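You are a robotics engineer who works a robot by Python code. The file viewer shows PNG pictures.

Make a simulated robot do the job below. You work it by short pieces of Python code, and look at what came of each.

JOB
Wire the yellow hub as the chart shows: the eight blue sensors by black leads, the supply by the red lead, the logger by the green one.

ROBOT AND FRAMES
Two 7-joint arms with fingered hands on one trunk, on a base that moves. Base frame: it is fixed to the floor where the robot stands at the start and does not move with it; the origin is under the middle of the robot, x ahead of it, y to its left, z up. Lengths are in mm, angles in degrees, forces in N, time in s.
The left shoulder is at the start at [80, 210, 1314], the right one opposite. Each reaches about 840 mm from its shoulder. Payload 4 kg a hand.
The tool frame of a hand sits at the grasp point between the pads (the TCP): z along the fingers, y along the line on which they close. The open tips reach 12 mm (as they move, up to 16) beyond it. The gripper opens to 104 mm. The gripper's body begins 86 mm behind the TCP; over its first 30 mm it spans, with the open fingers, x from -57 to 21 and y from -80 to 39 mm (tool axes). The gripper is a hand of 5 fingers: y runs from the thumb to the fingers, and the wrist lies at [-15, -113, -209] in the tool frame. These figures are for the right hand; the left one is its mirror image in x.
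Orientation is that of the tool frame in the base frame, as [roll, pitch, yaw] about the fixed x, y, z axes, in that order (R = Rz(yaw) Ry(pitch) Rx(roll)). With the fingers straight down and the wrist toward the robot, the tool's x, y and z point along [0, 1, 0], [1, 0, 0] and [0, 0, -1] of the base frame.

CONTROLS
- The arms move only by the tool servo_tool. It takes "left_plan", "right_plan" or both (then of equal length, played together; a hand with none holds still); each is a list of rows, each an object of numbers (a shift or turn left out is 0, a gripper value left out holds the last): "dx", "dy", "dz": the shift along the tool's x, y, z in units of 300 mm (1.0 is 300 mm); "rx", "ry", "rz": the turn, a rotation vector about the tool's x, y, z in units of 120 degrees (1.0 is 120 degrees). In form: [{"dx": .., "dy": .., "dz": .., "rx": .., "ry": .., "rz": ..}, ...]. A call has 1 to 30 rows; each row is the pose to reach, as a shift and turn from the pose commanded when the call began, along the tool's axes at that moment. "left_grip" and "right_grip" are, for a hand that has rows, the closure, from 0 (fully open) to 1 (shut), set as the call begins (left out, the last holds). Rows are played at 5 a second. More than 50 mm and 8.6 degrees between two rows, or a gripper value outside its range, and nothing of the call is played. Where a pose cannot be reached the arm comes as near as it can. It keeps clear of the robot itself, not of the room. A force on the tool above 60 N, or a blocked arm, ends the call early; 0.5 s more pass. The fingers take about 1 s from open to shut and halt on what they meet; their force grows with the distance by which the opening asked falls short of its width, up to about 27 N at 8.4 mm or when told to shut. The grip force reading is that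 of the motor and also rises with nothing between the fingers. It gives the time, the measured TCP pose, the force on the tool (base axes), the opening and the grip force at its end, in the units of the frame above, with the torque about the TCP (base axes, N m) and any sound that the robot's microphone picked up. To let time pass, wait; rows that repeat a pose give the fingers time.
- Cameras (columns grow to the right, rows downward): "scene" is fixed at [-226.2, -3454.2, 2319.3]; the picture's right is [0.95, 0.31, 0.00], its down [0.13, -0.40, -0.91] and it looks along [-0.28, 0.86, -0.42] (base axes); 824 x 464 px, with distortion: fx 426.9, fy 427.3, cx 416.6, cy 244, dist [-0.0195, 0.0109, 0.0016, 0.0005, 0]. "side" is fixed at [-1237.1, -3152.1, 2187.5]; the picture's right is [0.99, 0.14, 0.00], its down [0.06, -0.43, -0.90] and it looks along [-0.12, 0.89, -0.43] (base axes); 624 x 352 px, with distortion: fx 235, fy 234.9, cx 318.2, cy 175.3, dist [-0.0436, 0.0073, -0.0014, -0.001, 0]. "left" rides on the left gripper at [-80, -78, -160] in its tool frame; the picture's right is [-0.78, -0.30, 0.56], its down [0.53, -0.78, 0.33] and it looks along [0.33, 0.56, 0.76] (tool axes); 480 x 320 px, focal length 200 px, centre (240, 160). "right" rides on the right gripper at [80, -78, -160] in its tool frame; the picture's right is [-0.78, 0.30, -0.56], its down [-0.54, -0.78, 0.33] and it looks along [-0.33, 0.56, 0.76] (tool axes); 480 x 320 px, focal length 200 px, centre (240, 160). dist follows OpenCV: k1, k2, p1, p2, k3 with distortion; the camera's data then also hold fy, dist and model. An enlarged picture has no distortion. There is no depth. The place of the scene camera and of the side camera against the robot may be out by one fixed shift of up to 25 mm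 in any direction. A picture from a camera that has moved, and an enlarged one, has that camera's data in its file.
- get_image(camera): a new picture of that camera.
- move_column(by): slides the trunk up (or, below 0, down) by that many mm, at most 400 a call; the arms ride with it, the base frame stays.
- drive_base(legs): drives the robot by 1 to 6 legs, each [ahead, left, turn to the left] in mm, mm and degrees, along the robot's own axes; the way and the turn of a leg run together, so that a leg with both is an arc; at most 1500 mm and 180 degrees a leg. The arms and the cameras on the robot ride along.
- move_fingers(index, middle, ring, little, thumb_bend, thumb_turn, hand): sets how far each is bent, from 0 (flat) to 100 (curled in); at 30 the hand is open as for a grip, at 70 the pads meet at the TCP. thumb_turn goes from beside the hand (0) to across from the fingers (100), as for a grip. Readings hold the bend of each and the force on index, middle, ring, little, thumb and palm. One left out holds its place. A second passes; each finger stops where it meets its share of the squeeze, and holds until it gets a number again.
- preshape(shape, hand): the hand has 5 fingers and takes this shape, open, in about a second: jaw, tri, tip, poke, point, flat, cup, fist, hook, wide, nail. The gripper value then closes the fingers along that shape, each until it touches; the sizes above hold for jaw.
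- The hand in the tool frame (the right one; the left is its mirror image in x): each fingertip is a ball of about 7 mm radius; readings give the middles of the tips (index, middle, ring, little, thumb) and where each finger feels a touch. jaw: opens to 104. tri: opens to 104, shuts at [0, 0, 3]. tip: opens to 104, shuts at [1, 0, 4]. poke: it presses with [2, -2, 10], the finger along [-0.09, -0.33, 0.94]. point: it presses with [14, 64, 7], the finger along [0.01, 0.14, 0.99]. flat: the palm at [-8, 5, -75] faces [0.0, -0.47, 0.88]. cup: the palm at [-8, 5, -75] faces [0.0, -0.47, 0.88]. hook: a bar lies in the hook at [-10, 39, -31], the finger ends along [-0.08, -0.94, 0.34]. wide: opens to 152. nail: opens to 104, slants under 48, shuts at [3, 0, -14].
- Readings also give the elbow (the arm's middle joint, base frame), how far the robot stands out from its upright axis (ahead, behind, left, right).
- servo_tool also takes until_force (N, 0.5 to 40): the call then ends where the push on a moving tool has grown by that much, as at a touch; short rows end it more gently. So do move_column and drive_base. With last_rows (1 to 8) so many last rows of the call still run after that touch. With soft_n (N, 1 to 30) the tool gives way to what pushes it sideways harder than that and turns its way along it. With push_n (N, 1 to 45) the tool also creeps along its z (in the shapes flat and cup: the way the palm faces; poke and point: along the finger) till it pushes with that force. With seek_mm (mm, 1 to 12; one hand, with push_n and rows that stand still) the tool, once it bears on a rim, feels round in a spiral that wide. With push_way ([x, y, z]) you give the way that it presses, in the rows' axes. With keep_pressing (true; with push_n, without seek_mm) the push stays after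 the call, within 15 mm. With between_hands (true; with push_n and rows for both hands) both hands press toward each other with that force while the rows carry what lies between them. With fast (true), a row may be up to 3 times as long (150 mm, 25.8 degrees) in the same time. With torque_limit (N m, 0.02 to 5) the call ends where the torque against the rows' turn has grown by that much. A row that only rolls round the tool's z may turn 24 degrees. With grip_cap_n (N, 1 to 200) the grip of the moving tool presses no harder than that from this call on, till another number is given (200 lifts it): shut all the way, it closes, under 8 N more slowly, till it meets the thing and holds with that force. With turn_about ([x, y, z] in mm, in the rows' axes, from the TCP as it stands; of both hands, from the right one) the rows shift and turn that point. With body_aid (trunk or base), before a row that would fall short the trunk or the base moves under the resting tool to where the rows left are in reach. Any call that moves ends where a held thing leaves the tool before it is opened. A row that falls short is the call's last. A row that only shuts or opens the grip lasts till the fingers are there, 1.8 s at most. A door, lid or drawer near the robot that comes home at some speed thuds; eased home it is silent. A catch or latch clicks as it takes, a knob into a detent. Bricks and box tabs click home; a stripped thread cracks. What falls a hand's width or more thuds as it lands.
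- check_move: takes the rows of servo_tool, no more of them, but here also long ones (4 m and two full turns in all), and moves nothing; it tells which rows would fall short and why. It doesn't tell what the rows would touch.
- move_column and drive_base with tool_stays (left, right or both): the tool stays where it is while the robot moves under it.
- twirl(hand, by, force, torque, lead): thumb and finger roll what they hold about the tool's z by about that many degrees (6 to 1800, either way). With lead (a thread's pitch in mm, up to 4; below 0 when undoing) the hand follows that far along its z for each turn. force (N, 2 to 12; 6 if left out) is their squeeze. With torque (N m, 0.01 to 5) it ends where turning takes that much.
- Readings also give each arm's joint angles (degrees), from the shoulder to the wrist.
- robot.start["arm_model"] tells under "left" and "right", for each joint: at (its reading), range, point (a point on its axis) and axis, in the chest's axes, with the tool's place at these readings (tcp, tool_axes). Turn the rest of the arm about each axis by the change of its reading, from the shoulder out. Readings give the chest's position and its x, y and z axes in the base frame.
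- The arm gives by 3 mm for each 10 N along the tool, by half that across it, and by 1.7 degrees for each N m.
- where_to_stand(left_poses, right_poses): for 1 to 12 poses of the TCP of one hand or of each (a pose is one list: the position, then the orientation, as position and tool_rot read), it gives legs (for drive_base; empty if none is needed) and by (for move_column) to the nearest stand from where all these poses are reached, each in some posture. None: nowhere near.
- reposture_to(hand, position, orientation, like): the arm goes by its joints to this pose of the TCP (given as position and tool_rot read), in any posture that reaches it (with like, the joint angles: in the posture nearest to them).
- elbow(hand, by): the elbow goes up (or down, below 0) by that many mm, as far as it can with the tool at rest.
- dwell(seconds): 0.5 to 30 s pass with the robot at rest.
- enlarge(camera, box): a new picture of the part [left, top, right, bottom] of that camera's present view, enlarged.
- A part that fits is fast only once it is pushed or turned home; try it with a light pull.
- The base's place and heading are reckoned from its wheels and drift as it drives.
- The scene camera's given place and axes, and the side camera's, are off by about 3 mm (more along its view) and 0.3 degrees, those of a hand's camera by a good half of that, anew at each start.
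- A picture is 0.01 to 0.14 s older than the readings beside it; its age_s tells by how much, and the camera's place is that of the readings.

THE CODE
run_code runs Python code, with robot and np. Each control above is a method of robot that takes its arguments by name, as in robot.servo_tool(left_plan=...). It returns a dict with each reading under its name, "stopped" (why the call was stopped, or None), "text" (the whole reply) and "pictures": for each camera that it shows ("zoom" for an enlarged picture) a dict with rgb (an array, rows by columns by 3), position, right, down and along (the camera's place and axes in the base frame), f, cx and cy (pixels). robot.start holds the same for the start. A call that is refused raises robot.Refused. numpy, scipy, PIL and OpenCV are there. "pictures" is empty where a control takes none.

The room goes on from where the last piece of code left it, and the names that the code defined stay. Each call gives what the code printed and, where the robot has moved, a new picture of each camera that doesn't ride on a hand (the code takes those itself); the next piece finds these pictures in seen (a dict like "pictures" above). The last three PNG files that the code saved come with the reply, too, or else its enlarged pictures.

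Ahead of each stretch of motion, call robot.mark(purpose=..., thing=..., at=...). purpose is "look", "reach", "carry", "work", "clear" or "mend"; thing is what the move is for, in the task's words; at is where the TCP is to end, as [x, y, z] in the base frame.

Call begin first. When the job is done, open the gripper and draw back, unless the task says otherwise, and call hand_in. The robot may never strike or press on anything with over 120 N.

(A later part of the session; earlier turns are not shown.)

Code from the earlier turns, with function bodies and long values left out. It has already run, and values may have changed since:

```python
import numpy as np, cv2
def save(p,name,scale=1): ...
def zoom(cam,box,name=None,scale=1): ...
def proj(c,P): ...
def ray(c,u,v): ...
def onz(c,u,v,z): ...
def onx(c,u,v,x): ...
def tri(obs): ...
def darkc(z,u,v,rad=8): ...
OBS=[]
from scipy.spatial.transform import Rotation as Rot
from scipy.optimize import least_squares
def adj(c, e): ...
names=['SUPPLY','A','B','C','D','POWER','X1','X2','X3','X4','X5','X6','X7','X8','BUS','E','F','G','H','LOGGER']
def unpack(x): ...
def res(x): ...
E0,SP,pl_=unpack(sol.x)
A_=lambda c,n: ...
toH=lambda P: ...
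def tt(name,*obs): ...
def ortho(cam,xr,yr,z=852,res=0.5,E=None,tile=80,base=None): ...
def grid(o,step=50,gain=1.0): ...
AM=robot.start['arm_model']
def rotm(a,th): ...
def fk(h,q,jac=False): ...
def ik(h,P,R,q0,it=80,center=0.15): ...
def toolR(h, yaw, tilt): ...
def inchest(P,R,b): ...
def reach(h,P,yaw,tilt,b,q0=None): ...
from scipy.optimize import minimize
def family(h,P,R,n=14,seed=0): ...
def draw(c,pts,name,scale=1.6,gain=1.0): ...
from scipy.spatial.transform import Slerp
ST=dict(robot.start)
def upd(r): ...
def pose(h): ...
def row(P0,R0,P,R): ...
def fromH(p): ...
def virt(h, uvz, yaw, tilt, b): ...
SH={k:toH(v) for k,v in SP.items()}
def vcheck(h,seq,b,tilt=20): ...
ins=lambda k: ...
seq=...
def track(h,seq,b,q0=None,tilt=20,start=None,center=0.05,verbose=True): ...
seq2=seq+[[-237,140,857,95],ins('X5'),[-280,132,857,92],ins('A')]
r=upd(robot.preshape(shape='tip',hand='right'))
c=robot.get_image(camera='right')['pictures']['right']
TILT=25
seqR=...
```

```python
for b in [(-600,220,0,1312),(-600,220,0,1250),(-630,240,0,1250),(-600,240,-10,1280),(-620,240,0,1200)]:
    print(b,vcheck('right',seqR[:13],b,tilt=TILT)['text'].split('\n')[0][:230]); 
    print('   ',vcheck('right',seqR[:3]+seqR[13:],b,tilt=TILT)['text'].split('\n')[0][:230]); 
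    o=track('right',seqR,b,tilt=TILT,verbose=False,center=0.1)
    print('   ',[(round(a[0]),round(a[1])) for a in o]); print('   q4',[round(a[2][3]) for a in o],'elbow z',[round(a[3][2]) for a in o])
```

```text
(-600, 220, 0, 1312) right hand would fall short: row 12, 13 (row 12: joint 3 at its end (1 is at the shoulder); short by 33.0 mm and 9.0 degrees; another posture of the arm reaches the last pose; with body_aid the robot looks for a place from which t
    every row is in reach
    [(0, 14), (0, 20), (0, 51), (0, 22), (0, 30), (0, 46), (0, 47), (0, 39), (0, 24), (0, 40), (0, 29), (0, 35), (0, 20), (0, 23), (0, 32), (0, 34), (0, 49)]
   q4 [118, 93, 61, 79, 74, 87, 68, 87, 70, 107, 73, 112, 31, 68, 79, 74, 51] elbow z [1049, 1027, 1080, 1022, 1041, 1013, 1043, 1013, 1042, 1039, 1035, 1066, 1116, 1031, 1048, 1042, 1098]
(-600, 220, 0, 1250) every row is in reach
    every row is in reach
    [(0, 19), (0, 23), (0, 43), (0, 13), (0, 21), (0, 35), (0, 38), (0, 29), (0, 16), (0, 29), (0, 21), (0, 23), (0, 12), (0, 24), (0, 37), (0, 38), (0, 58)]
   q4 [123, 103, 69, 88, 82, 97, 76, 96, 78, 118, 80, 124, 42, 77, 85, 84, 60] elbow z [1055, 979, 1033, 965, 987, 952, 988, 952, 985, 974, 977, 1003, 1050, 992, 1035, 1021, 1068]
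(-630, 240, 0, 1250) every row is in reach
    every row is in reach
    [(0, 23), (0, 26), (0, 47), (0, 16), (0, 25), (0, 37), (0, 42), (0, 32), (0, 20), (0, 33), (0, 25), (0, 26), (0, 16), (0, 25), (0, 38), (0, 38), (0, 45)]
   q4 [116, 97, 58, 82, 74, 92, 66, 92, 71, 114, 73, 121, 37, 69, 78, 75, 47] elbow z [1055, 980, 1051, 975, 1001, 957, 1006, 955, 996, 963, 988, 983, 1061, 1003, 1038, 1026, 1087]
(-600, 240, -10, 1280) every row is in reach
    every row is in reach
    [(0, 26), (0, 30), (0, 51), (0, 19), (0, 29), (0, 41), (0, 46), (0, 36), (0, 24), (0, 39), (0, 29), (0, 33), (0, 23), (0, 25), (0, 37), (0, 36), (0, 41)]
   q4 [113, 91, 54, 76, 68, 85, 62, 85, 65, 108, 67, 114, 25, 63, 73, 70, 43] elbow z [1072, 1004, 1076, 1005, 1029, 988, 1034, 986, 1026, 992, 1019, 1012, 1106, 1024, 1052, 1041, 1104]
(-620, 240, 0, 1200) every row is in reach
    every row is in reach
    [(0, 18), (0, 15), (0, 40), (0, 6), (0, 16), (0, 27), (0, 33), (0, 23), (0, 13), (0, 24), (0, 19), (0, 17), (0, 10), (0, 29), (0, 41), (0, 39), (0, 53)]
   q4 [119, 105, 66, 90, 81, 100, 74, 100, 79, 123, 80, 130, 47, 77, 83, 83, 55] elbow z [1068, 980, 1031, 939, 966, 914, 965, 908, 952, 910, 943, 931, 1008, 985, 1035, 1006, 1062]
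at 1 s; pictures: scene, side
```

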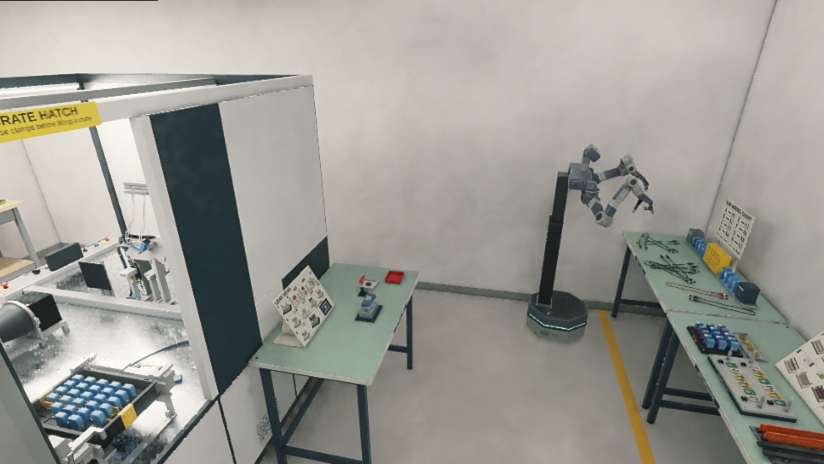

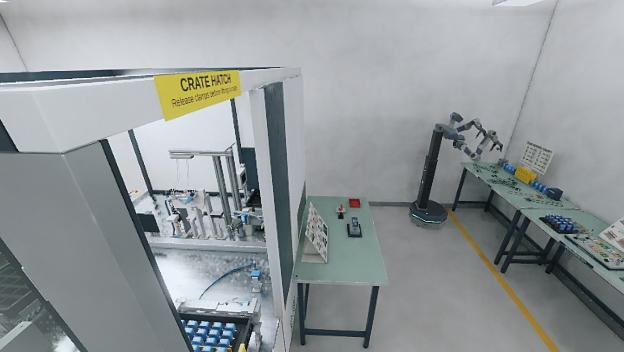

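```python
for b in [(-590,240,-5,1280),(-575,240,-5,1312),(-590,250,-10,1312),(-585,245,-10,1290)]:
    print(b,fromH([b[0],b[1],0]).round(0),vcheck('right',seqR[:13],b,tilt=TILT)['text'].split('\n')[0][:230]); 
    print('   ',vcheck('right',seqR[:3]+seqR[13:],b,tilt=TILT)['text'].split('\n')[0][:230]); 
    o=track('right',seqR,b,tilt=TILT,verbose=False,center=0.1)
    print('   ',[(round(a[0]),round(a[1])) for a in o]); print('   q4',[round(a[2][3]) for a in o],'elbow z',[round(a[3][2]) for a in o])
```

```text
(-590, 240, -5, 1280) [370.  -2.   0.] every row is in reach
    every row is in reach
    [(0, 26), (0, 30), (0, 49), (0, 19), (0, 27), (0, 42), (0, 44), (0, 36), (0, 21), (0, 35), (0, 26), (0, 29), (0, 15), (0, 23), (0, 33), (0, 36), (0, 49)]
   q4 [118, 96, 62, 83, 76, 91, 69, 91, 73, 112, 75, 118, 39, 70, 81, 76, 51] elbow z [1053, 994, 1060, 994, 1016, 982, 1020, 982, 1014, 1003, 1007, 1029, 1080, 1009, 1034, 1029, 1088]
(-575, 240, -5, 1312) [385.  -1.   0.] right hand would fall short: row 12, 13 (row 12: joint 3 at its end (1 is at the shoulder); short by 49.0 mm and 14.0 degrees; another posture of the arm reaches the last pose; with body_aid the robot looks for a place from which 
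    every row is in reach
    [(0, 15), (0, 21), (0, 53), (0, 24), (0, 31), (0, 48), (0, 48), (0, 41), (0, 24), (0, 39), (0, 29), (0, 33), (67, 0), (207, 0), (93, 0), (193, 0), (0, 48)]
   q4 [118, 94, 61, 81, 76, 89, 69, 89, 73, 108, 75, 113, 40, 79, 84, 84, 50] elbow z [1050, 1032, 1084, 1021, 1040, 1012, 1045, 1012, 1040, 1043, 1033, 1071, 1150, 1070, 1129, 1054, 1126]
(-590, 250, -10, 1312) [369.   8.   0.] every row is in reach
    every row is in reach
    [(0, 32), (0, 38), (0, 49), (0, 25), (0, 34), (0, 47), (0, 51), (0, 42), (0, 28), (0, 43), (0, 33), (0, 37), (0, 24), (0, 25), (0, 35), (0, 36), (0, 36)]
   q4 [112, 88, 51, 73, 67, 83, 59, 83, 64, 104, 66, 110, 26, 59, 73, 66, 38] elbow z [1070, 1022, 1098, 1030, 1052, 1016, 1060, 1015, 1050, 1029, 1044, 1050, 1126, 1044, 1058, 1052, 1120]
(-585, 245, -10, 1290) [374.   3.   0.] every row is in reach
    every row is in reach
    [(0, 28), (0, 33), (0, 52), (0, 21), (0, 30), (0, 43), (0, 46), (0, 38), (0, 24), (0, 39), (0, 29), (0, 33), (0, 20), (0, 24), (0, 35), (0, 36), (0, 43)]
   q4 [115, 92, 56, 78, 71, 87, 64, 87, 68, 108, 70, 114, 32, 65, 77, 72, 45] elbow z [1064, 1004, 1076, 1008, 1031, 994, 1036, 993, 1029, 1008, 1022, 1031, 1100, 1023, 1045, 1039, 1101]
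at 1 s; pictures: scene, side
```

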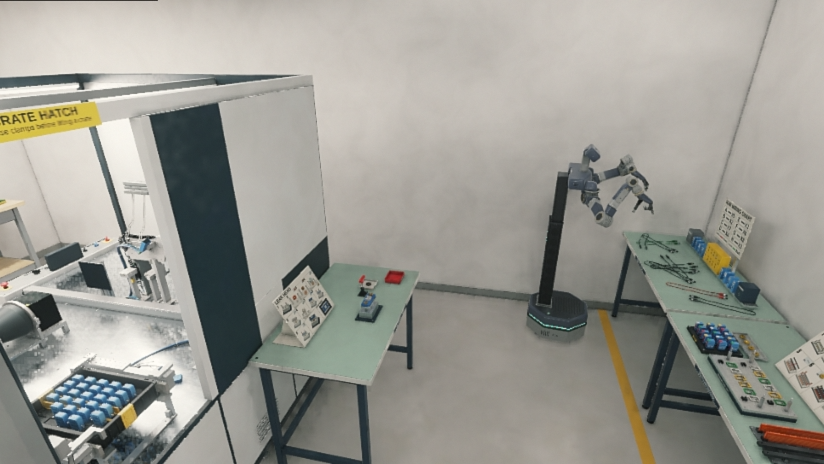

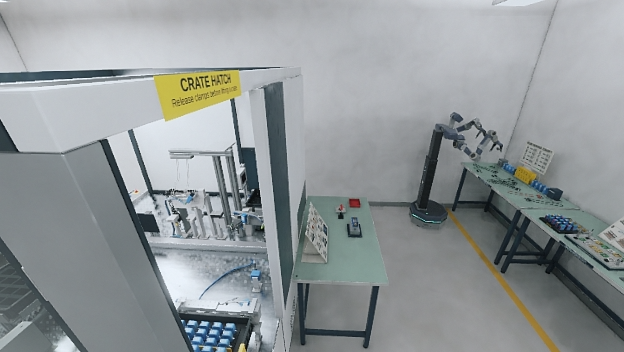

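```python
robot.mark(purpose='reach',thing='black leads on the wiring bench',at=[750,-445,1310])
r=upd(robot.drive_base(legs=[[371,20,-5]])); print(r['text'])
cl=robot.get_image(camera='left')['pictures']['left']; cr=robot.get_image(camera='right')['pictures']['right']
pts=[([SP[k]],(255,0,0),k) for k in names]
draw(A_(cl,'left'),pts,'z1.png',2.5); draw(A_(cr,'right'),pts,'z2.png',2.5);
```

```text
time_s: 4.3
left_position: [802.4, -42.8, 1350.9]
left_tool_rot: [-179.9, -0.1, 85.3]
left_ft_force: [0.2, 0.4, 0.0]
left_wrist_torque: [0.02, 0.01, 0.02]
left_width: 103.6
left_grasp_force: 0.0
left_shape: jaw
left_bend: [30.0, 30.0, 30.0, 30.0, 30.0, 97.0]
left_finger forces: [0.0, 0.0, 0.0, 0.0, 0.0, 0.1]
left_fingertips: [[-5.8, 58.0, 3.5], [10.8, 59.4, 4.3], [27.4, 60.3, -0.3], [43.0, 56.5, -19.6], [-0.1, -59.3, 2.1]]
left_joint angles: [9.1, 113.7, -58.4, 90.2, 75.8, -115.5, 75.6]
left_elbow: [751.1, 243.9, 1426.5]
right_position: [755.9, -449.2, 1310.3]
right_tool_rot: [-180.0, -0.1, 85.2]
right_ft_force: [-0.2, -0.5, -0.9]
right_wrist_torque: [-0.06, 0.01, 0.0]
right_width: 103.9
right_grasp_force: 0.1
right_shape: tip
right_bend: [30.0, 93.0, 95.0, 96.0, 30.0, 97.0]
right_finger forces: [0.1, 0.0, 0.1, 0.0, 0.0, 0.0]
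right_fingertips: [[0.2, 57.9, 2.2], [-8.6, -3.0, -47.2], [-25.2, -7.1, -54.3], [-36.6, -7.5, -60.8], [0.5, -60.3, 2.0]]
right_joint angles: [70.4, 82.1, -28.5, 94.9, 72.4, -115.1, 8.0]
right_elbow: [501.9, -498.7, 1255.1]
trunk travel left (down, up): [-689.0, 151.0]
robot x, y, heading: [376.6, 3.8, -4.8]
stands out: [505.0, 270.0, 335.0, 556.0]
chest position: [379.2, 0.9, 1313.6]
chest axes: [[0.9964, -0.0844, -0.0028], [0.0844, 0.9964, 0.0012], [0.0027, -0.0014, 1.0]]
at 4 s; pictures: scene, side, z1.png, z2.png
```

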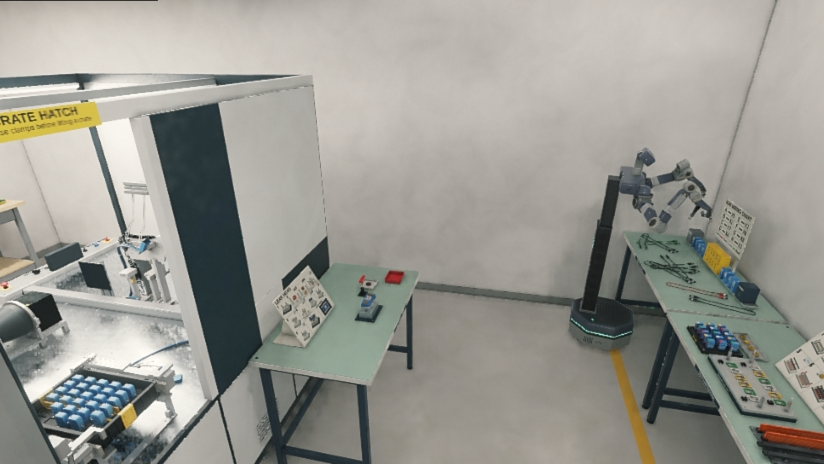

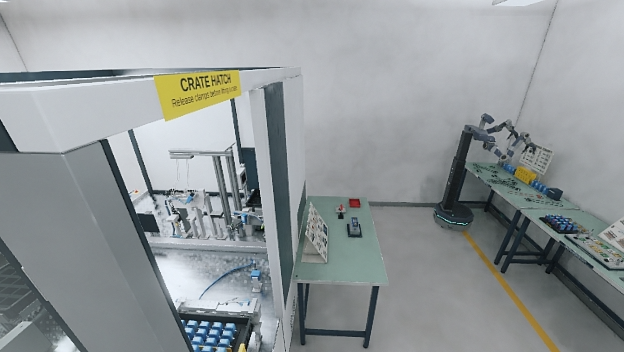

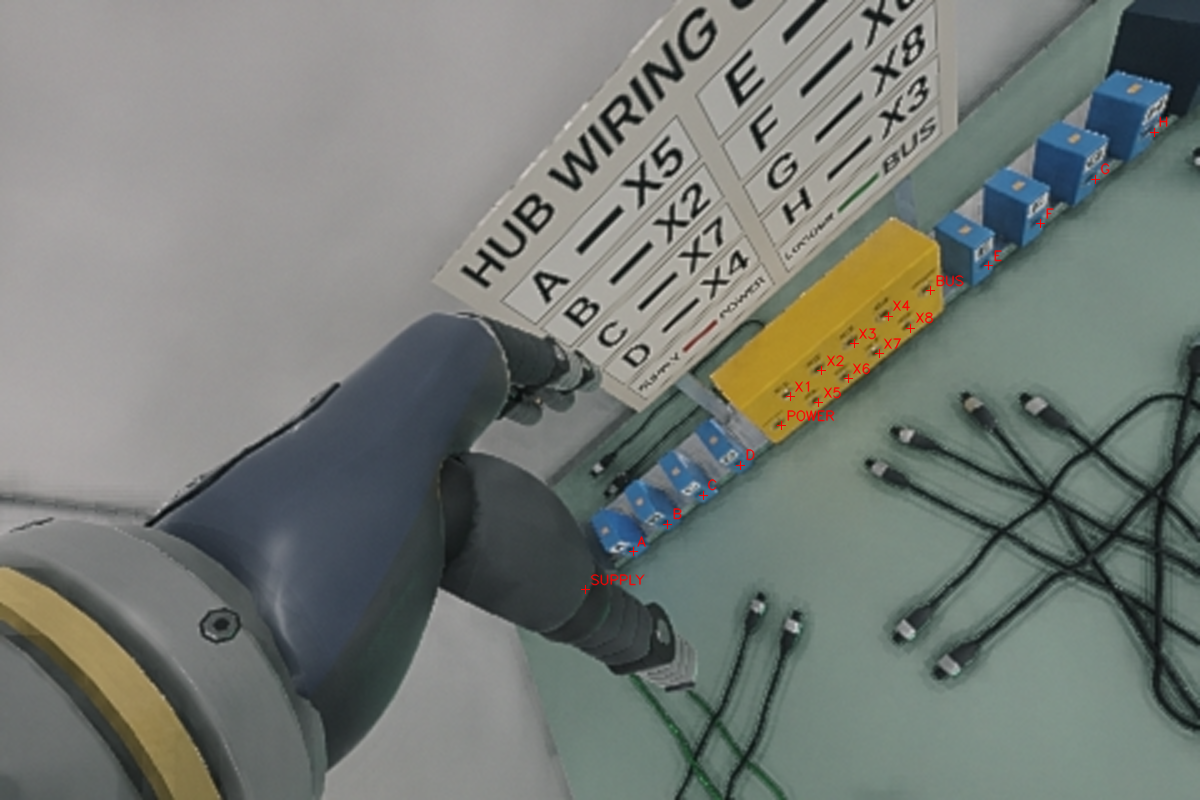

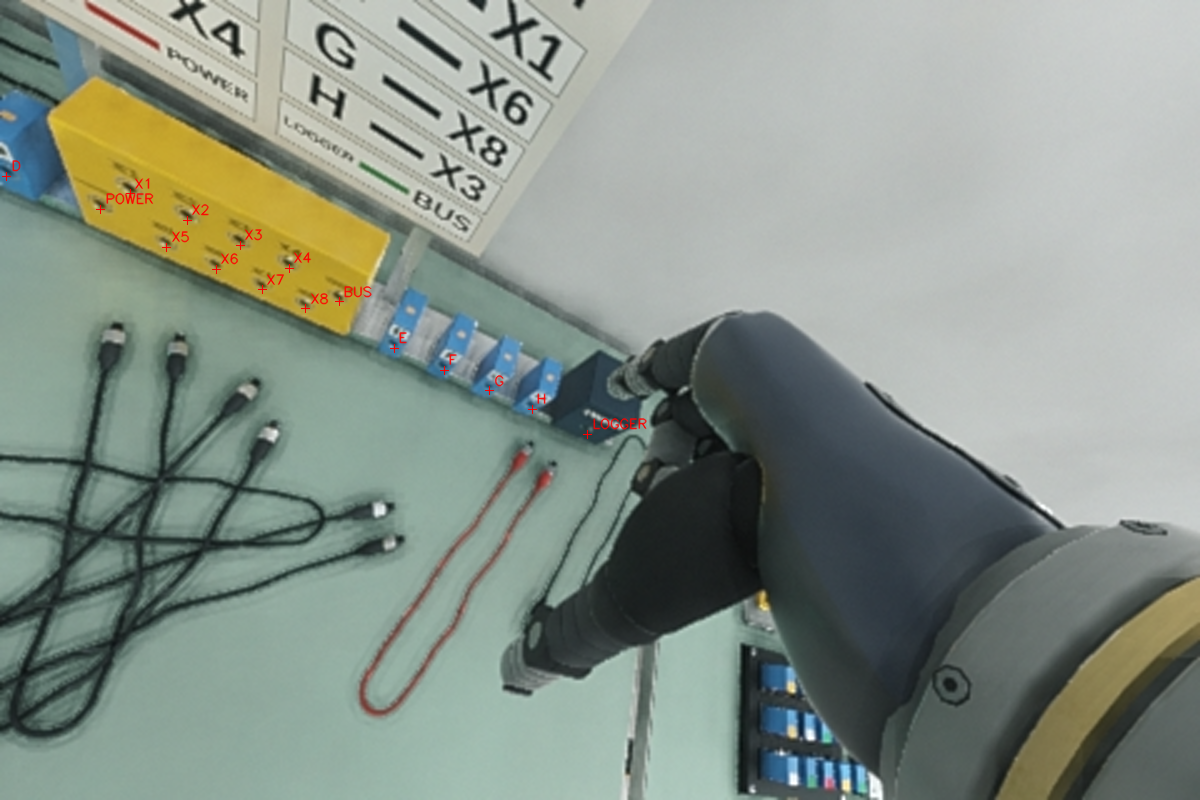

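```python
from scipy.ndimage import gaussian_filter, map_coordinates
HUB={0:np.array([978.5,-190,4.977,0.0])}; STAND=1; HUB[1]=HUB[0]+[8,0,0,0]
LM={k:v.copy() for k,v in SH.items()}
for k in 'ABCDEFGH': LM['led'+k]=np.array([23.9,SH[k][1],946.0])
def HT(s=None):
    hb=HUB[STAND if s is None else s]; return np.array([hb[0],hb[1],hb[3]]),Rot.from_euler('z',hb[2],degrees=True).as_matrix()
def W(p,s=None):
    O,R=HT(s); return np.asarray(p,float)@R.T+O
def Hh(P,s=None):
    O,R=HT(s); return (np.asarray(P,float)-O)@R
ECAM={k:v.copy() for k,v in E0.items()}
def camH(c,name,s=None):
    """camera with mount error removed, expressed in the hub frame"""
    d=adj(c,ECAM[name]); O,R=HT(0 if name=='scene' else s)
    d['position']=(d['position']-O)@R
    for k in ('right','down','along'): d[k]=d[k]@R
    return d
_full={}
def full(name):
    key=(name,ST['time_s'])
    if key not in _full:
        if len(_full)>6: _full.clear()
        _full[key]=robot.get_image(camera=name)['pictures'][name]
    return _full[key]
def scene_px(p):
    c=camH(full('scene'),'scene'); d=np.asarray(p,float)-c['position']; x,y=d@c['right']/(d@c['along']),d@c['down']/(d@c['along'])
    k1,k2,p1,p2=-0.0195,0.0109,0.0016,0.0005; r2=x*x+y*y; g=1+k1*r2+k2*r2*r2
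    return np.array([426.9*(x*g+2*p1*x*y+p2*(r2+2*x*x))+416.6,427.3*(y*g+p1*(r2+2*y*y)+2*p2*x*y)+244])
def zat(name,p,w=80):
    """nominal enlarged picture round hub-frame point p"""
    c0=full(name); Hh_,W_=c0['rgb'].shape[:2]
    if name=='scene': uv=scene_px(p)
    else:
        c=camH(c0,name)
        if (np.asarray(p)-c['position'])@c['along']<20: return None
        uv=proj(c,p)
    if not(-5<uv[0]<W_+5 and -5<uv[1]<Hh_+5): return None
    h=w*Hh_/W_; l=np.clip(uv[0]-w/2,0,W_-w); t=np.clip(uv[1]-h/2,0,Hh_-h)
    return zoom(name,[round(l),round(t),round(l+w),round(t+h)])
def rect(c,p,e1,e2,half=22,res=0.2):
    g=np.arange(-half,half+1e-6,res); A,B=np.meshgrid(g,g)
    P=np.asarray(p)+A[...,None]*np.asarray(e1)+B[...,None]*np.asarray(e2); q=proj(c,P).astype(np.float32)
    return cv2.remap(c['rgb'],q[...,0],q[...,1],cv2.INTER_CUBIC,borderMode=cv2.BORDER_REPLICATE),g
def find_lm(z,name,k,search=12):
    c=camH(z,name); p=LM[k]
    e1,e2=([0,-1,0],[-1,0,0]) if k.startswith('led') else ([0,-1,0],[0,0,-1])
    im,g=rect(c,p,e1,e2,half=search+9); f=im.astype(np.float32)
    t=np.arange(-8,8.01,0.2); A,B=np.meshgrid(t,t)
    if k.startswith('led'): f=f[...,0]-f[...,2]; T=((abs(A)<5)&(abs(B)<3)).astype(np.float32)
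    else: f=f.max(2); T=(np.hypot(A,B)>4.8).astype(np.float32)
    T=gaussian_filter(T,2); M=cv2.matchTemplate(f,T,cv2.TM_CCOEFF_NORMED); _,sc,_,loc=cv2.minMaxLoc(M)
    a,b=g[loc[0]+40],g[loc[1]+40]; P=p+a*np.array(e1)+b*np.array(e2)
    im=im.copy(); cv2.circle(im,(loc[0]+40,loc[1]+40),24,(255,0,0),1); cv2.putText(im,'%s %.2f'%(k,sc),(2,14),0,0.5,(255,255,255),1)
    return proj(c,P),sc,(a,b),im
def mosaic(ims,n=6):
    h,w=ims[0].shape[:2]; ims=[cv2.resize(i,(w,h)) for i in ims]
    while len(ims)%n: ims.append(np.zeros_like(ims[0]))
    return np.vstack([np.hstack(ims[i:i+n]) for i in range(0,len(ims),n)])
DB=[dict(k=k,cam=cn,c={a:b for a,b in c.items() if a!='rgb'},uv=np.array([u,v]),stand=0,t=0) for k,cn,c,u,v in OBS]
def observe(name,keys,search=12,thr=0.8):
    out=[];ims=[]
    for k in keys:
        z=zat(name,LM[k])
        if z is None: continue
        uv,sc,ab,im=find_lm(z,name,k,search); ims.append(im)
        h,w=z['rgb'].shape[:2]
        if sc>thr and 8<uv[0]<w-8 and 8<uv[1]<h-8 and max(abs(ab[0]),abs(ab[1]))<search:
            out.append(dict(k=k,cam=name,c={a:b for a,b in z.items() if a!='rgb'},uv=uv,stand=STAND,t=ST['time_s']))
        print(name,k,round(sc,2),np.round(ab,1),end=' | ')
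    print()
    return out,ims
ks=['POWER','X1','X2','X3','X4','X5','X6','X7','X8','BUS']
oa,ia=observe('left',ks+['led'+k for k in 'ABCDEFGH'])
ob,ib=observe('right',ks+['E','F','G','H']+['led'+k for k in 'EFGH'])
save(mosaic(ia),'z1.png'); save(mosaic(ib),'z2.png')
```

```text
left POWER 0.87 [-2.2 11.6] | left X1 0.88 [-1.8 10.4] | left X2 0.87 [-1.  10.4] | left X3 0.87 [-0.2 10. ] | left X4 0.86 [ 0.4 10. ] | left X5 0.86 [-1.2 11.8] | left X6 0.87 [-0.6 11.4] | left X7 0.86 [ 0.2 11.4] | left X8 0.85 [ 0.8 11. ] | left BUS 0.86 [ 1.2 10. ] | left ledA 0.94 [-1.8  6.2] | left ledB 0.94 [-2.  6.] | left ledC 0.93 [-2.   5.8] | left ledD 0.93 [-2.   5.8] | left ledE 0.92 [-2.4  5. ] | left ledF 0.93 [-2.4  4.8] | left ledG 0.93 [-2.4  4.8] | left ledH 0.93 [-2.4  4.6] | 
right POWER 0.89 [-5.6  6. ] | right X1 0.9 [-5.2  5.2] | right X2 0.89 [-4.6  5.2] | right X3 0.89 [-4.2  5. ] | right X4 0.9 [-3.6  5. ] | right X5 0.9 [-5.  6.] | right X6 0.9 [-4.4  6. ] | right X7 0.9 [-3.8  6. ] | right X8 0.9 [-3.4  5.8] | right BUS 0.9 [-3.   5.2] | right E 0.96 [-2.2  5.8] | right F 0.97 [-1.6  5.6] | right G 0.97 [-0.8  5.4] | right H 0.97 [-0.2  5.6] | right ledE 0.93 [-2.4  3.6] | right ledF 0.92 [-2.4  3.4] | right ledG 0.93 [-2.2  3.4] | right ledH 0.93 [-2.   3.4] |
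at 4 s; pictures: z1.png, z2.png
```

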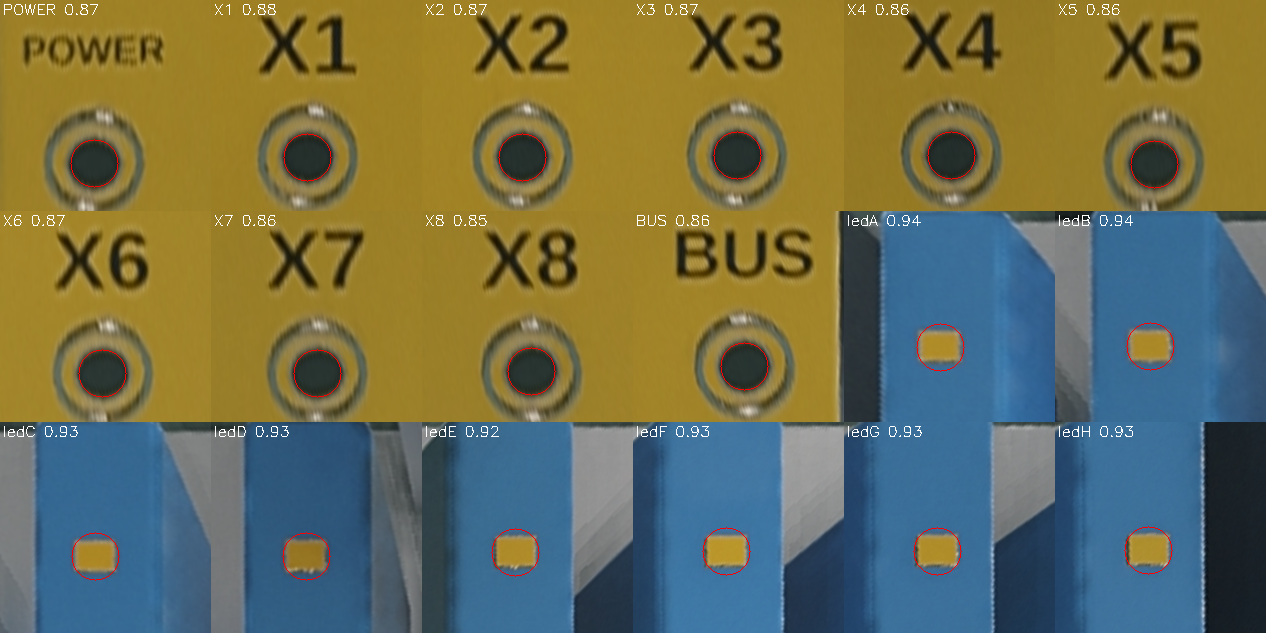

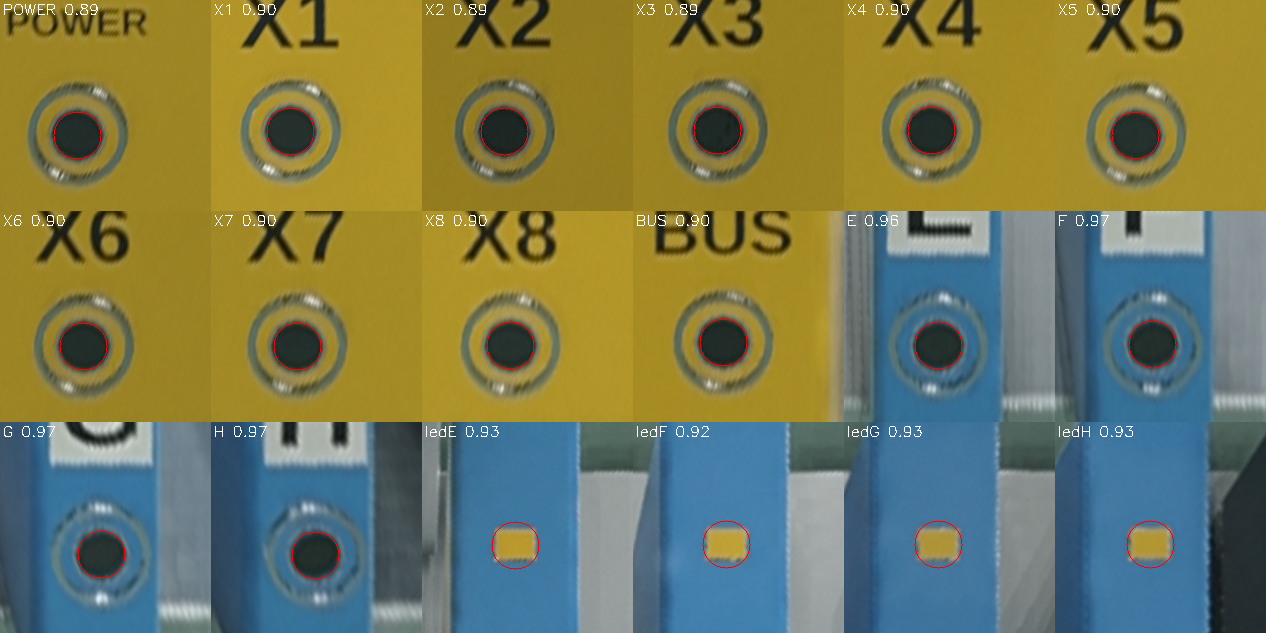

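```python
DB+=oa+ob
def lm_from(g):
    pX,zl,zu,vP,zP,zB,s0,ps,vS,ul,zled,off=g; L={}
    for i in range(4):
        L['X%d'%(i+1)]=[0,(1.5-i)*pX+off,zu]; L['X%d'%(i+5)]=[0,(1.5-i)*pX-off+0*pX,zl]
    L={}
    for i in range(4):
        L['X%d'%(i+1)]=[0,(1.75-i)*pX,zu]; L['X%d'%(i+5)]=[0,(1.25-i)*pX,zl]
    L['POWER']=[0,vP,zP]; L['BUS']=[0,-vP,zB]; L['SUPPLY']=[0,vS,zl]; L['LOGGER']=[0,-vS,zl]
    for i,k in enumerate('DCBA'): L[k]=[0,s0+i*ps,zl+off]; L['led'+k]=[ul,s0+i*ps,zled]
    for i,k in enumerate('EFGH'): L[k]=[0,-s0-i*ps,zl+off]; L['led'+k]=[ul,-s0-i*ps,zled]
    return {k:np.array(v,float) for k,v in L.items()}
GEO=np.array([43.2,900.6,963.8,104.5,915.5,945.8,174.7,62.25,452.5,23.9,946,0.0])
def bundle(verbose=True,free_geo=True,free_cam=True,stands=None):
    global GEO,LM
    D=[o for o in DB if stands is None or o['stand'] in stands]
    sts=sorted({o['stand'] for o in D}); pics=sorted({(o['cam'],o['t']) for o in D if o['cam']!='scene'})
    cams=['left','right','scene']
    M=np.array([np.array([o['c']['right'],o['c']['down'],o['c']['along']]).T for o in D]); C=np.array([o['c']['position'] for o in D],float)
    nuv=np.array([[(o['uv'][0]-o['c']['cx'])/o['c']['f'],(o['uv'][1]-o['c']['cy'])/o['c']['f']] for o in D])
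    ci=np.array([cams.index(o['cam']) for o in D]); si=np.array([sts.index(o['stand']) for o in D]); pi=np.array([pics.index((o['cam'],o['t'])) if o['cam']!='scene' else len(pics) for o in D])
    sg=np.array([0.5 if o['cam']=='scene' else 0.2 for o in D]); ks=[o['k'] for o in D]
    x0=np.r_[GEO,np.concatenate([ECAM[c] for c in cams]),np.concatenate([HUB[s][:3] for s in sts]),np.zeros(6*len(pics))]
    n1=12;n2=30;n3=30+3*len(sts)
    def f(x,raw=False):
        L=lm_from(x[:n1]); E=x[n1:n2].reshape(3,6); Hs=x[n2:n3].reshape(-1,3); N=np.r_[x[n3:].reshape(-1,6),np.zeros((1,6))]
        p=np.array([L[k] for k in ks]); a=np.radians(Hs[si,2])
        P=np.c_[Hs[si,0]+np.cos(a)*p[:,0]-np.sin(a)*p[:,1],Hs[si,1]+np.sin(a)*p[:,0]+np.cos(a)*p[:,1],p[:,2]]
        e=E[ci]+N[pi]; d=np.einsum('nji,nj->ni',M,P-C)-e[:,3:]; d=Rot.from_rotvec(np.radians(e[:,:3])).inv().apply(d)
        r=d[:,:2]-nuv*d[:,2:]
        if raw: return r
        pr=[(r/sg[:,None]).ravel(),(N[:-1]/[.04,.04,.04,.35,.35,.35]).ravel()]
        pr+=[(E[:2]/[.12,.12,.12,1.3,1.3,1.3]).ravel(),E[2]/[.25,.25,.25,12,12,12]] if free_cam else [(x[n1:n2]-x0[n1:n2])/0.002]
        pr.append((x[:n1]-x0[:n1])/(20 if free_geo else 0.002))
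        return np.concatenate(pr)
    s=least_squares(f,x0,loss='soft_l1',f_scale=2.0); x=s.x
    GEO=x[:n1]; LM=lm_from(GEO)
    for i,c in enumerate(cams): ECAM[c]=x[n1+6*i:n1+6*i+6]
    for i,st in enumerate(sts): HUB[st][:3]=x[n2+3*i:n2+3*i+3]
    r=f(x,True); cov=np.linalg.pinv(s.jac.T@s.jac); sd=np.sqrt(np.diag(cov))
    if verbose:
        print('n',len(D),'rms',np.sqrt((r**2).mean()).round(2),'max',abs(r).max().round(2),ks[int(abs(r).max(1).argmax())],'GEO',GEO.round(2),'sd z',sd[1].round(2))
        for i,c in enumerate(cams[:2]): print(c,ECAM[c].round(2),sd[n1+6*i:n1+6*i+6].round(2))
        print('HUB',HUB[sts[-1]].round(2),sd[n3-3:n3].round(2),'last pic noise',[(p,x[n3+6*i:n3+6*i+6].round(2).tolist()) for i,p in enumerate(pics) if p[1]==max(q[1] for q in pics)])
bundle()
# close-ups of a plug
za=zat('right',[-178,-228,854]); zb=zat('left',[-237,140,854]); zc_=zat('right',[-143,-103,854])
ims=[]
for z,nm,p in ((za,'right',[-178,-228,854]),(zb,'left',[-237,140,854]),(zc_,'right',[-143,-103,854]),(zat('left',[-143,-103,854]),'left',[-143,-103,854])):
    ims.append(rect(camH(z,nm),p,[0,-1,0],[-1,0,0],half=40,res=0.15)[0])
save(np.clip(mosaic(ims,2)*1.5,0,255).astype(np.uint8),'z1.png')
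```

```text
n 90 rms 0.1 max 0.43 LOGGER GEO [ 43.15 901.15 964.39 104.36 916.15 946.33 174.59  62.22 451.86  23.22 946.76  -0.03] sd z 2.36
left [-0.05 -0.05  0.01  0.18 -0.26 -0.35] [0.07 0.06 0.07 1.09 1.05 0.96]
right [ 0.11  0.1  -0.06 -0.41 -0.24  0.1 ] [0.08 0.06 0.07 1.04 1.07 0.96]
HUB [ 982.19 -187.82    5.07    0.  ] [1.56 1.11 0.09] last pic noise [(('left', 4.3), [0.01, -0.02, 0.01, -0.14, -0.06, -0.12]), (('right', 4.3), [-0.01, 0.01, -0.02, -0.07, 0.09, 0.12])]
at 4 s; pictures: z1.png
```

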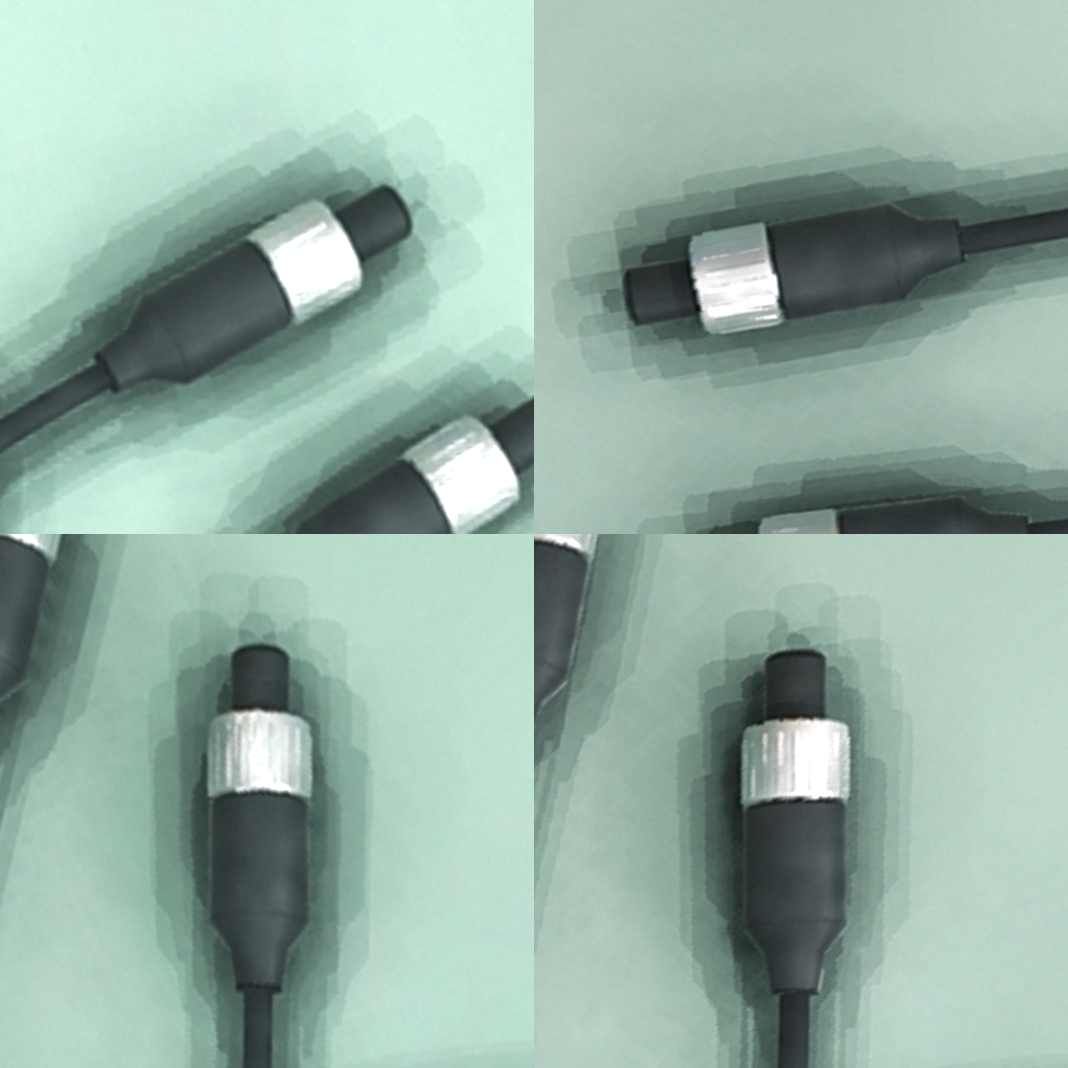

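```python
PG=dict(rt=4.25,lt=12.0,rr=7.3,lr=24.0,rb=6.9,lb=41.3,L=51.3,rs=3.2)
def axis_of(yaw,pitch):
    y,p=np.radians(yaw),np.radians(pitch); return np.array([np.cos(p)*np.cos(y),np.cos(p)*np.sin(y),np.sin(p)])
def plug_edges(c,tip,a,G=None,parts='all'):
    """edge points, 3-D step toward the brighter side, polarity known?"""
    G=G or PG; mid=tip-a*20; d=c['position']-mid; d=d/np.linalg.norm(d)
    n=np.cross(a,d); n/=np.linalg.norm(n); m=np.cross(n,a); ca=a@d
    P=[];N=[];K=[]
    def side(s0,s1,r,k,pol):
        for s in np.linspace(s0,s1,k):
            for sg in (1,-1): P.append(tip-a*s+sg*n*r); N.append(sg*n); K.append(pol)
    def arc(s,r,angs,dirn,pol):
        for t in np.radians(angs): P.append(tip-a*s+r*(np.cos(t)*m+np.sin(t)*n)); N.append(dirn); K.append(pol)
    hid=max(0,-ca)/np.sqrt(1-ca*ca)*np.sqrt(G['rr']**2-G['rt']**2)
    side(1.5,max(3,G['lt']-1.5-hid),G['rt'],8,1)
    base=0 if ca<0 else 180
    arc(0.15,G['rt']-0.5,base+np.linspace(-55,55,8),a,1)
    side(G['lt']+1.5,G['lr']-1.5,G['rr'],5,0)
    if ca<0.0: arc(G['lt']+0.2,G['rr']-0.3,np.linspace(-30,30,6),-a,1)
    if parts!='front':
        arc(G['lr'],G['rr']-0.2,np.linspace(-60,60,10),a,1)
    if parts=='all':
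        side(G['lr']+2,G['lb']-1,G['rb'],8,1); side(G['L']-3,G['L']-0.7,G['rs'],2,1)
    return np.array(P),np.array(N),np.array(K)
def prep(c,p):
    g=np.log(c['rgb'].astype(np.float32).mean(2)+25); ppm=c['f']/((np.asarray(p)-c['position'])@c['along'])
    return dict(c=c,g=g,ppm=ppm,cache={})
def escore(V,tip,a,sig,G=None,parts='all'):
    c=V['c']; sp=max(0.7,sig*V['ppm'])
    if sig not in V['cache']: V['cache'][sig]=gaussian_filter(V['g'],sp)
    g=V['cache'][sig]; P,N,K=plug_edges(c,tip,a,G,parts); q=proj(c,P); dq=proj(c,P+N*0.3)-q; dq=dq/np.linalg.norm(dq,axis=1,keepdims=True)*sp*0.8
    s=map_coordinates(g,(q+dq)[:,::-1].T,order=1,mode='nearest')-map_coordinates(g,(q-dq)[:,::-1].T,order=1,mode='nearest')
    s=np.where(K==1,s,0.5*abs(s))
    return np.tanh(s/0.5).mean()
def outline(c,tip,a):
    G=PG; d=c['position']-(tip-a*20); d/=np.linalg.norm(d); n=np.cross(a,d); n/=np.linalg.norm(n); m=np.cross(n,a)
    pr=[(0,G['rt']),(G['lt'],G['rt']),(G['lt'],G['rr']),(G['lr'],G['rr']),(G['lr'],G['rb']),(G['lb'],G['rb']),(G['lb']+6,G['rs']),(G['L'],G['rs'])]
    o=[([tip-a*s+sg*n*r for s,r in pr],(255,0,0)) for sg in (1,-1)]
    for s,r,k in ((0,G['rt'],180),(G['lt'],G['rr'],90),(G['lr'],G['rr'],90)):
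        o.append(([tip-a*s+r*(np.cos(t)*m+np.sin(t)*n) for t in np.radians(np.linspace(-k,k,25))],(255,0,0)))
    return o
def crop(c,p,half,size=420,items=(),gain=1.3,label=''):
    uv=proj(c,p); hp=half*c['f']/np.linalg.norm(np.asarray(p)-c['position']); s=size/(2*hp)
    M=np.array([[s,0,size/2-s*uv[0]],[0,s,size/2-s*uv[1]]]); im=cv2.warpAffine(c['rgb'],M,(size,size),flags=cv2.INTER_CUBIC)
    im=(255*np.clip(im/255.*gain,0,1)**0.8).astype(np.uint8)
    for it in items:
        q=proj(c,np.atleast_2d(it[0]))*s+M[:,2]
        if len(q)==1: cv2.drawMarker(im,tuple(int(round(v)) for v in q[0]),it[1],cv2.MARKER_CROSS,9,1)
        else: cv2.polylines(im,[np.round(q*16).astype(np.int32)],False,it[1],1,cv2.LINE_AA,4)
    cv2.putText(im,label,(4,16),0,0.5,(255,255,0),1,cv2.LINE_AA); return im
def fit_lying(cams,mid,yaw,zfix=None,rng=6,G=None):
    """mid: point 25 mm behind the tip"""
    Vs=[prep(c,mid) for c in cams]
    def f(x,sig):
        a=axis_of(x[3],x[4]); return -sum(escore(V,x[:3]+25*a,a,sig,G) for V in Vs)/len(Vs)+(x[4]/30)**2+(0 if zfix is None else ((x[2]-zfix)/3)**2)
    z0=mid[2] if zfix is None else zfix
    cand=[np.array([mid[0]+du,mid[1]+dv,z0,yaw+dy,0]) for du in np.arange(-rng,rng+.1,2) for dv in np.arange(-rng,rng+.1,2) for dy in (-8,0,8)]
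    x=min(cand,key=lambda x:f(x,1.2))
    for sig,st in ((1.0,1.2),(0.35,0.4)):
        sim=np.vstack([x]+[x+np.eye(5)[i]*st*(1 if i<3 else 2.5) for i in range(5)])
        s=minimize(f,x,args=(sig,),method='Nelder-Mead',options=dict(initial_simplex=sim,xatol=0.03,fatol=1e-4)); x=s.x
    return x,-s.fun
PL={}
init=dict(K4a=(-99,50,19),K4b=(-88,-3,19),K5a=(-106,-65,-13),K5b=(-143,-103,0),K6a=(-180,-226,-59),K6b=(-212,-249,-57),K3a=(-237,140,95),K3b=(-280,132,92),K1a=(-139,272,-63),K1b=(-176,248,-62),R1=(-54,-390,-20),R2=(-69,-431,-20))
ims=[]
for k,(u,v,y) in init.items():
    cams=[]
    for nm in ('left','right','scene'):
        z=zat(nm,[u,v,854],80 if nm!='scene' else 136)
        if z is not None and not (nm=='right' and k[:2] in('K1','K3')) and not(nm=='left' and k[0]=='R'): cams.append(camH(z,nm))
    x,sc=fit_lying(cams,np.array([u,v,854.5]),y); PL[k]=x; print(k,len(cams),x.round(1),round(sc,2))
    a=axis_of(x[3],x[4]); ims.append(crop(cams[0],x[:3],35,260,outline(cams[0],x[:3]+25*a,a),label=k))
save(mosaic(ims,4),'z1.png')
```

```text
K4a 3 [-102.5   51.8  853.8   17.2   -1.7] 0.33
K4b 3 [-90.3   3.9 853.7  20.1  -1.2] 0.33
K5a 3 [-107.3  -63.4  855.   -12.1   -3.5] 0.3
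K5b 3 [-144.7 -102.   854.2   -0.    -0.8] 0.32
K6a 3 [-181.  -227.3  854.1  -60.3   -1.6] 0.26
K6b 2 [-213.7 -251.   853.9  -57.3   -0.9] 0.32
K3a 2 [-237.7  142.7  854.1  100.     0.4] 0.38
K3b 2 [-280.8  132.7  854.6   96.7    0.4] 0.36
K1a 2 [-142.5  274.8  853.7  -58.2   -0.8] 0.32
K1b 2 [-181.1  252.3  854.4  -57.8   -0.5] 0.32
R1 2 [ -52.7 -388.2  854.3  -16.1   -2. ] 0.28
R2 2 [ -68.  -430.1  854.   -14.7   -1. ] 0.26
at 4 s; pictures: z1.png
```

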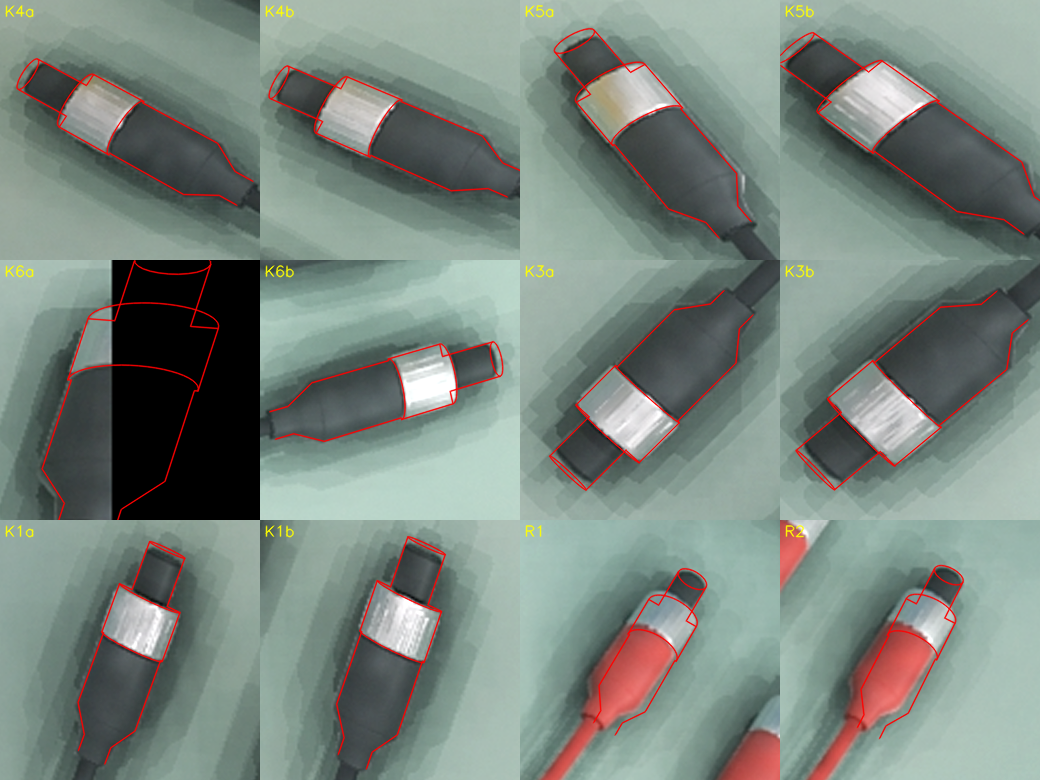

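```python
def prep(c,p,mode='mean'):
    f=c['rgb'].astype(np.float32); f=f.mean(2) if mode=='mean' else f.min(2) if mode=='min' else f.max(2)
    g=np.log(f+25); ppm=c['f']/((np.asarray(p)-c['position'])@c['along'])
    return dict(c=c,g=g,ppm=ppm,cache={})
def fit_lying(cams,mid,yaw,zfix=None,rng=6,G=None,dys=(-8,0,8)):
    Vs=[prep(c,mid,'min') for c in cams]
    def f(x,sig):
        a=axis_of(x[3],x[4]); return -sum(escore(V,x[:3]+25*a,a,sig,G) for V in Vs)/len(Vs)+(x[4]/30)**2+(0 if zfix is None else ((x[2]-zfix)/6)**2)
    z0=mid[2] if zfix is None else zfix
    cand=[np.array([mid[0]+du,mid[1]+dv,z0,yaw+dy,0]) for du in np.arange(-rng,rng+.1,2) for dv in np.arange(-rng,rng+.1,2) for dy in dys]
    x=min(cand,key=lambda x:f(x,1.2))
    for sig,st in ((1.0,1.2),(0.35,0.4)):
        sim=np.vstack([x]+[x+np.eye(5)[i]*st*(1 if i<3 else 2.5) for i in range(5)])
        s=minimize(f,x,args=(sig,),method='Nelder-Mead',options=dict(initial_simplex=sim,xatol=0.03,fatol=1e-4)); x=s.x
    return x,-s.fun
sets=[]
for k,nm in (('K3a','left'),('K3b','left'),('K1a','left'),('K1b','left'),('K5b','left'),('K5b','right'),('K6b','right'),('K6a','right')):
    sets.append((k,camH(zat(nm,PL[k][:3]),nm)))
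for it in range(2):
    fits=[fit_lying([c],PL[k][:3],PL[k][3],zfix=854.2,rng=0)[0] for k,c in sets]; Vs=[prep(c,x[:3],'min') for (k,c),x in zip(sets,fits)]
    keys=['rt','lt','rr','lr','rb']
    def fg(g):
        G=dict(PG); G.update(dict(zip(keys,g[:5]))); 
        return -np.mean([escore(V,x[:3]+(25+g[5])*axis_of(x[3],x[4]),axis_of(x[3],x[4]),0.3,G) for V,x in zip(Vs,fits)])
    best=None
    for d0 in (0,-0.7,-1.4):
        g0=np.r_[[PG[k] for k in keys],0]+np.array([0,d0,0,d0,0,d0]); s=minimize(fg,g0,method='Nelder-Mead',options=dict(initial_simplex=np.vstack([g0]+[g0+np.eye(6)[i]*0.25 for i in range(6)]),xatol=0.01,fatol=1e-5))
        if best is None or s.fun<best.fun: best=s
    PG.update(dict(zip(keys,best.x[:5]))); PG['lb']+=best.x[5]; PG['L']+=best.x[5]; print({k:round(v,2) for k,v in PG.items()},best.fun)
ims=[]
for k,(u,v,y) in init.items():
    cams=[]
    for nm in ('left','right','scene'):
        z=zat(nm,[u,v,854],80 if nm!='scene' else 136)
        if z is not None and not (nm=='right' and k[:2] in('K1','K3')) and not(nm=='left' and (k[0]=='R' or k[:2]=='K6')): cams.append(camH(z,nm))
    x,sc=fit_lying(cams,PL[k][:3],PL[k][3],rng=2); PL[k]=x; print(k,len(cams),x.round(1),round(sc,2))
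    a=axis_of(x[3],x[4]); ims.append(crop(cams[0],x[:3],35,200,outline(cams[0],x[:3]+25*a,a),label=k))
save(mosaic(ims,6),'z1.png')
```

```text
{'rt': np.float64(4.2), 'lt': np.float64(10.97), 'rr': np.float64(7.65), 'lr': np.float64(22.95), 'rb': np.float64(7.05), 'lb': np.float64(40.27), 'L': np.float64(50.27), 'rs': 3.2} -0.3578059673309326
{'rt': np.float64(4.2), 'lt': np.float64(10.85), 'rr': np.float64(7.68), 'lr': np.float64(22.86), 'rb': np.float64(7.05), 'lb': np.float64(40.2), 'L': np.float64(50.2), 'rs': 3.2} -0.36336421966552734
K4a 3 [-103.5   51.5  853.8   16.8    0.3] 0.38
K4b 3 [-91.3   3.5 853.8  20.    0.5] 0.38
K5a 3 [-108.5  -63.1  855.   -12.2   -3.7] 0.35
K5b 3 [-145.8 -102.   854.1   -0.1   -0. ] 0.38
K6a 2 [-181.4 -226.4  853.9  -60.6   -0.9] 0.4
K6b 2 [-214.2 -250.   853.8  -57.3   -0.3] 0.39
K3a 2 [-237.5  141.6  853.9  100.1    0.9] 0.41
K3b 2 [-280.6  131.4  854.5   96.8   -0. ] 0.39
K1a 2 [-143.   275.6  853.6  -58.3   -0.6] 0.36
K1b 2 [-181.6  253.2  854.3  -57.8   -0.8] 0.36
R1 2 [ -52.6 -386.7  853.5  -19.6    0.2] 0.41
R2 2 [ -67.5 -428.4  853.4  -19.6    0.5] 0.4
at 4 s; pictures: z1.png
```

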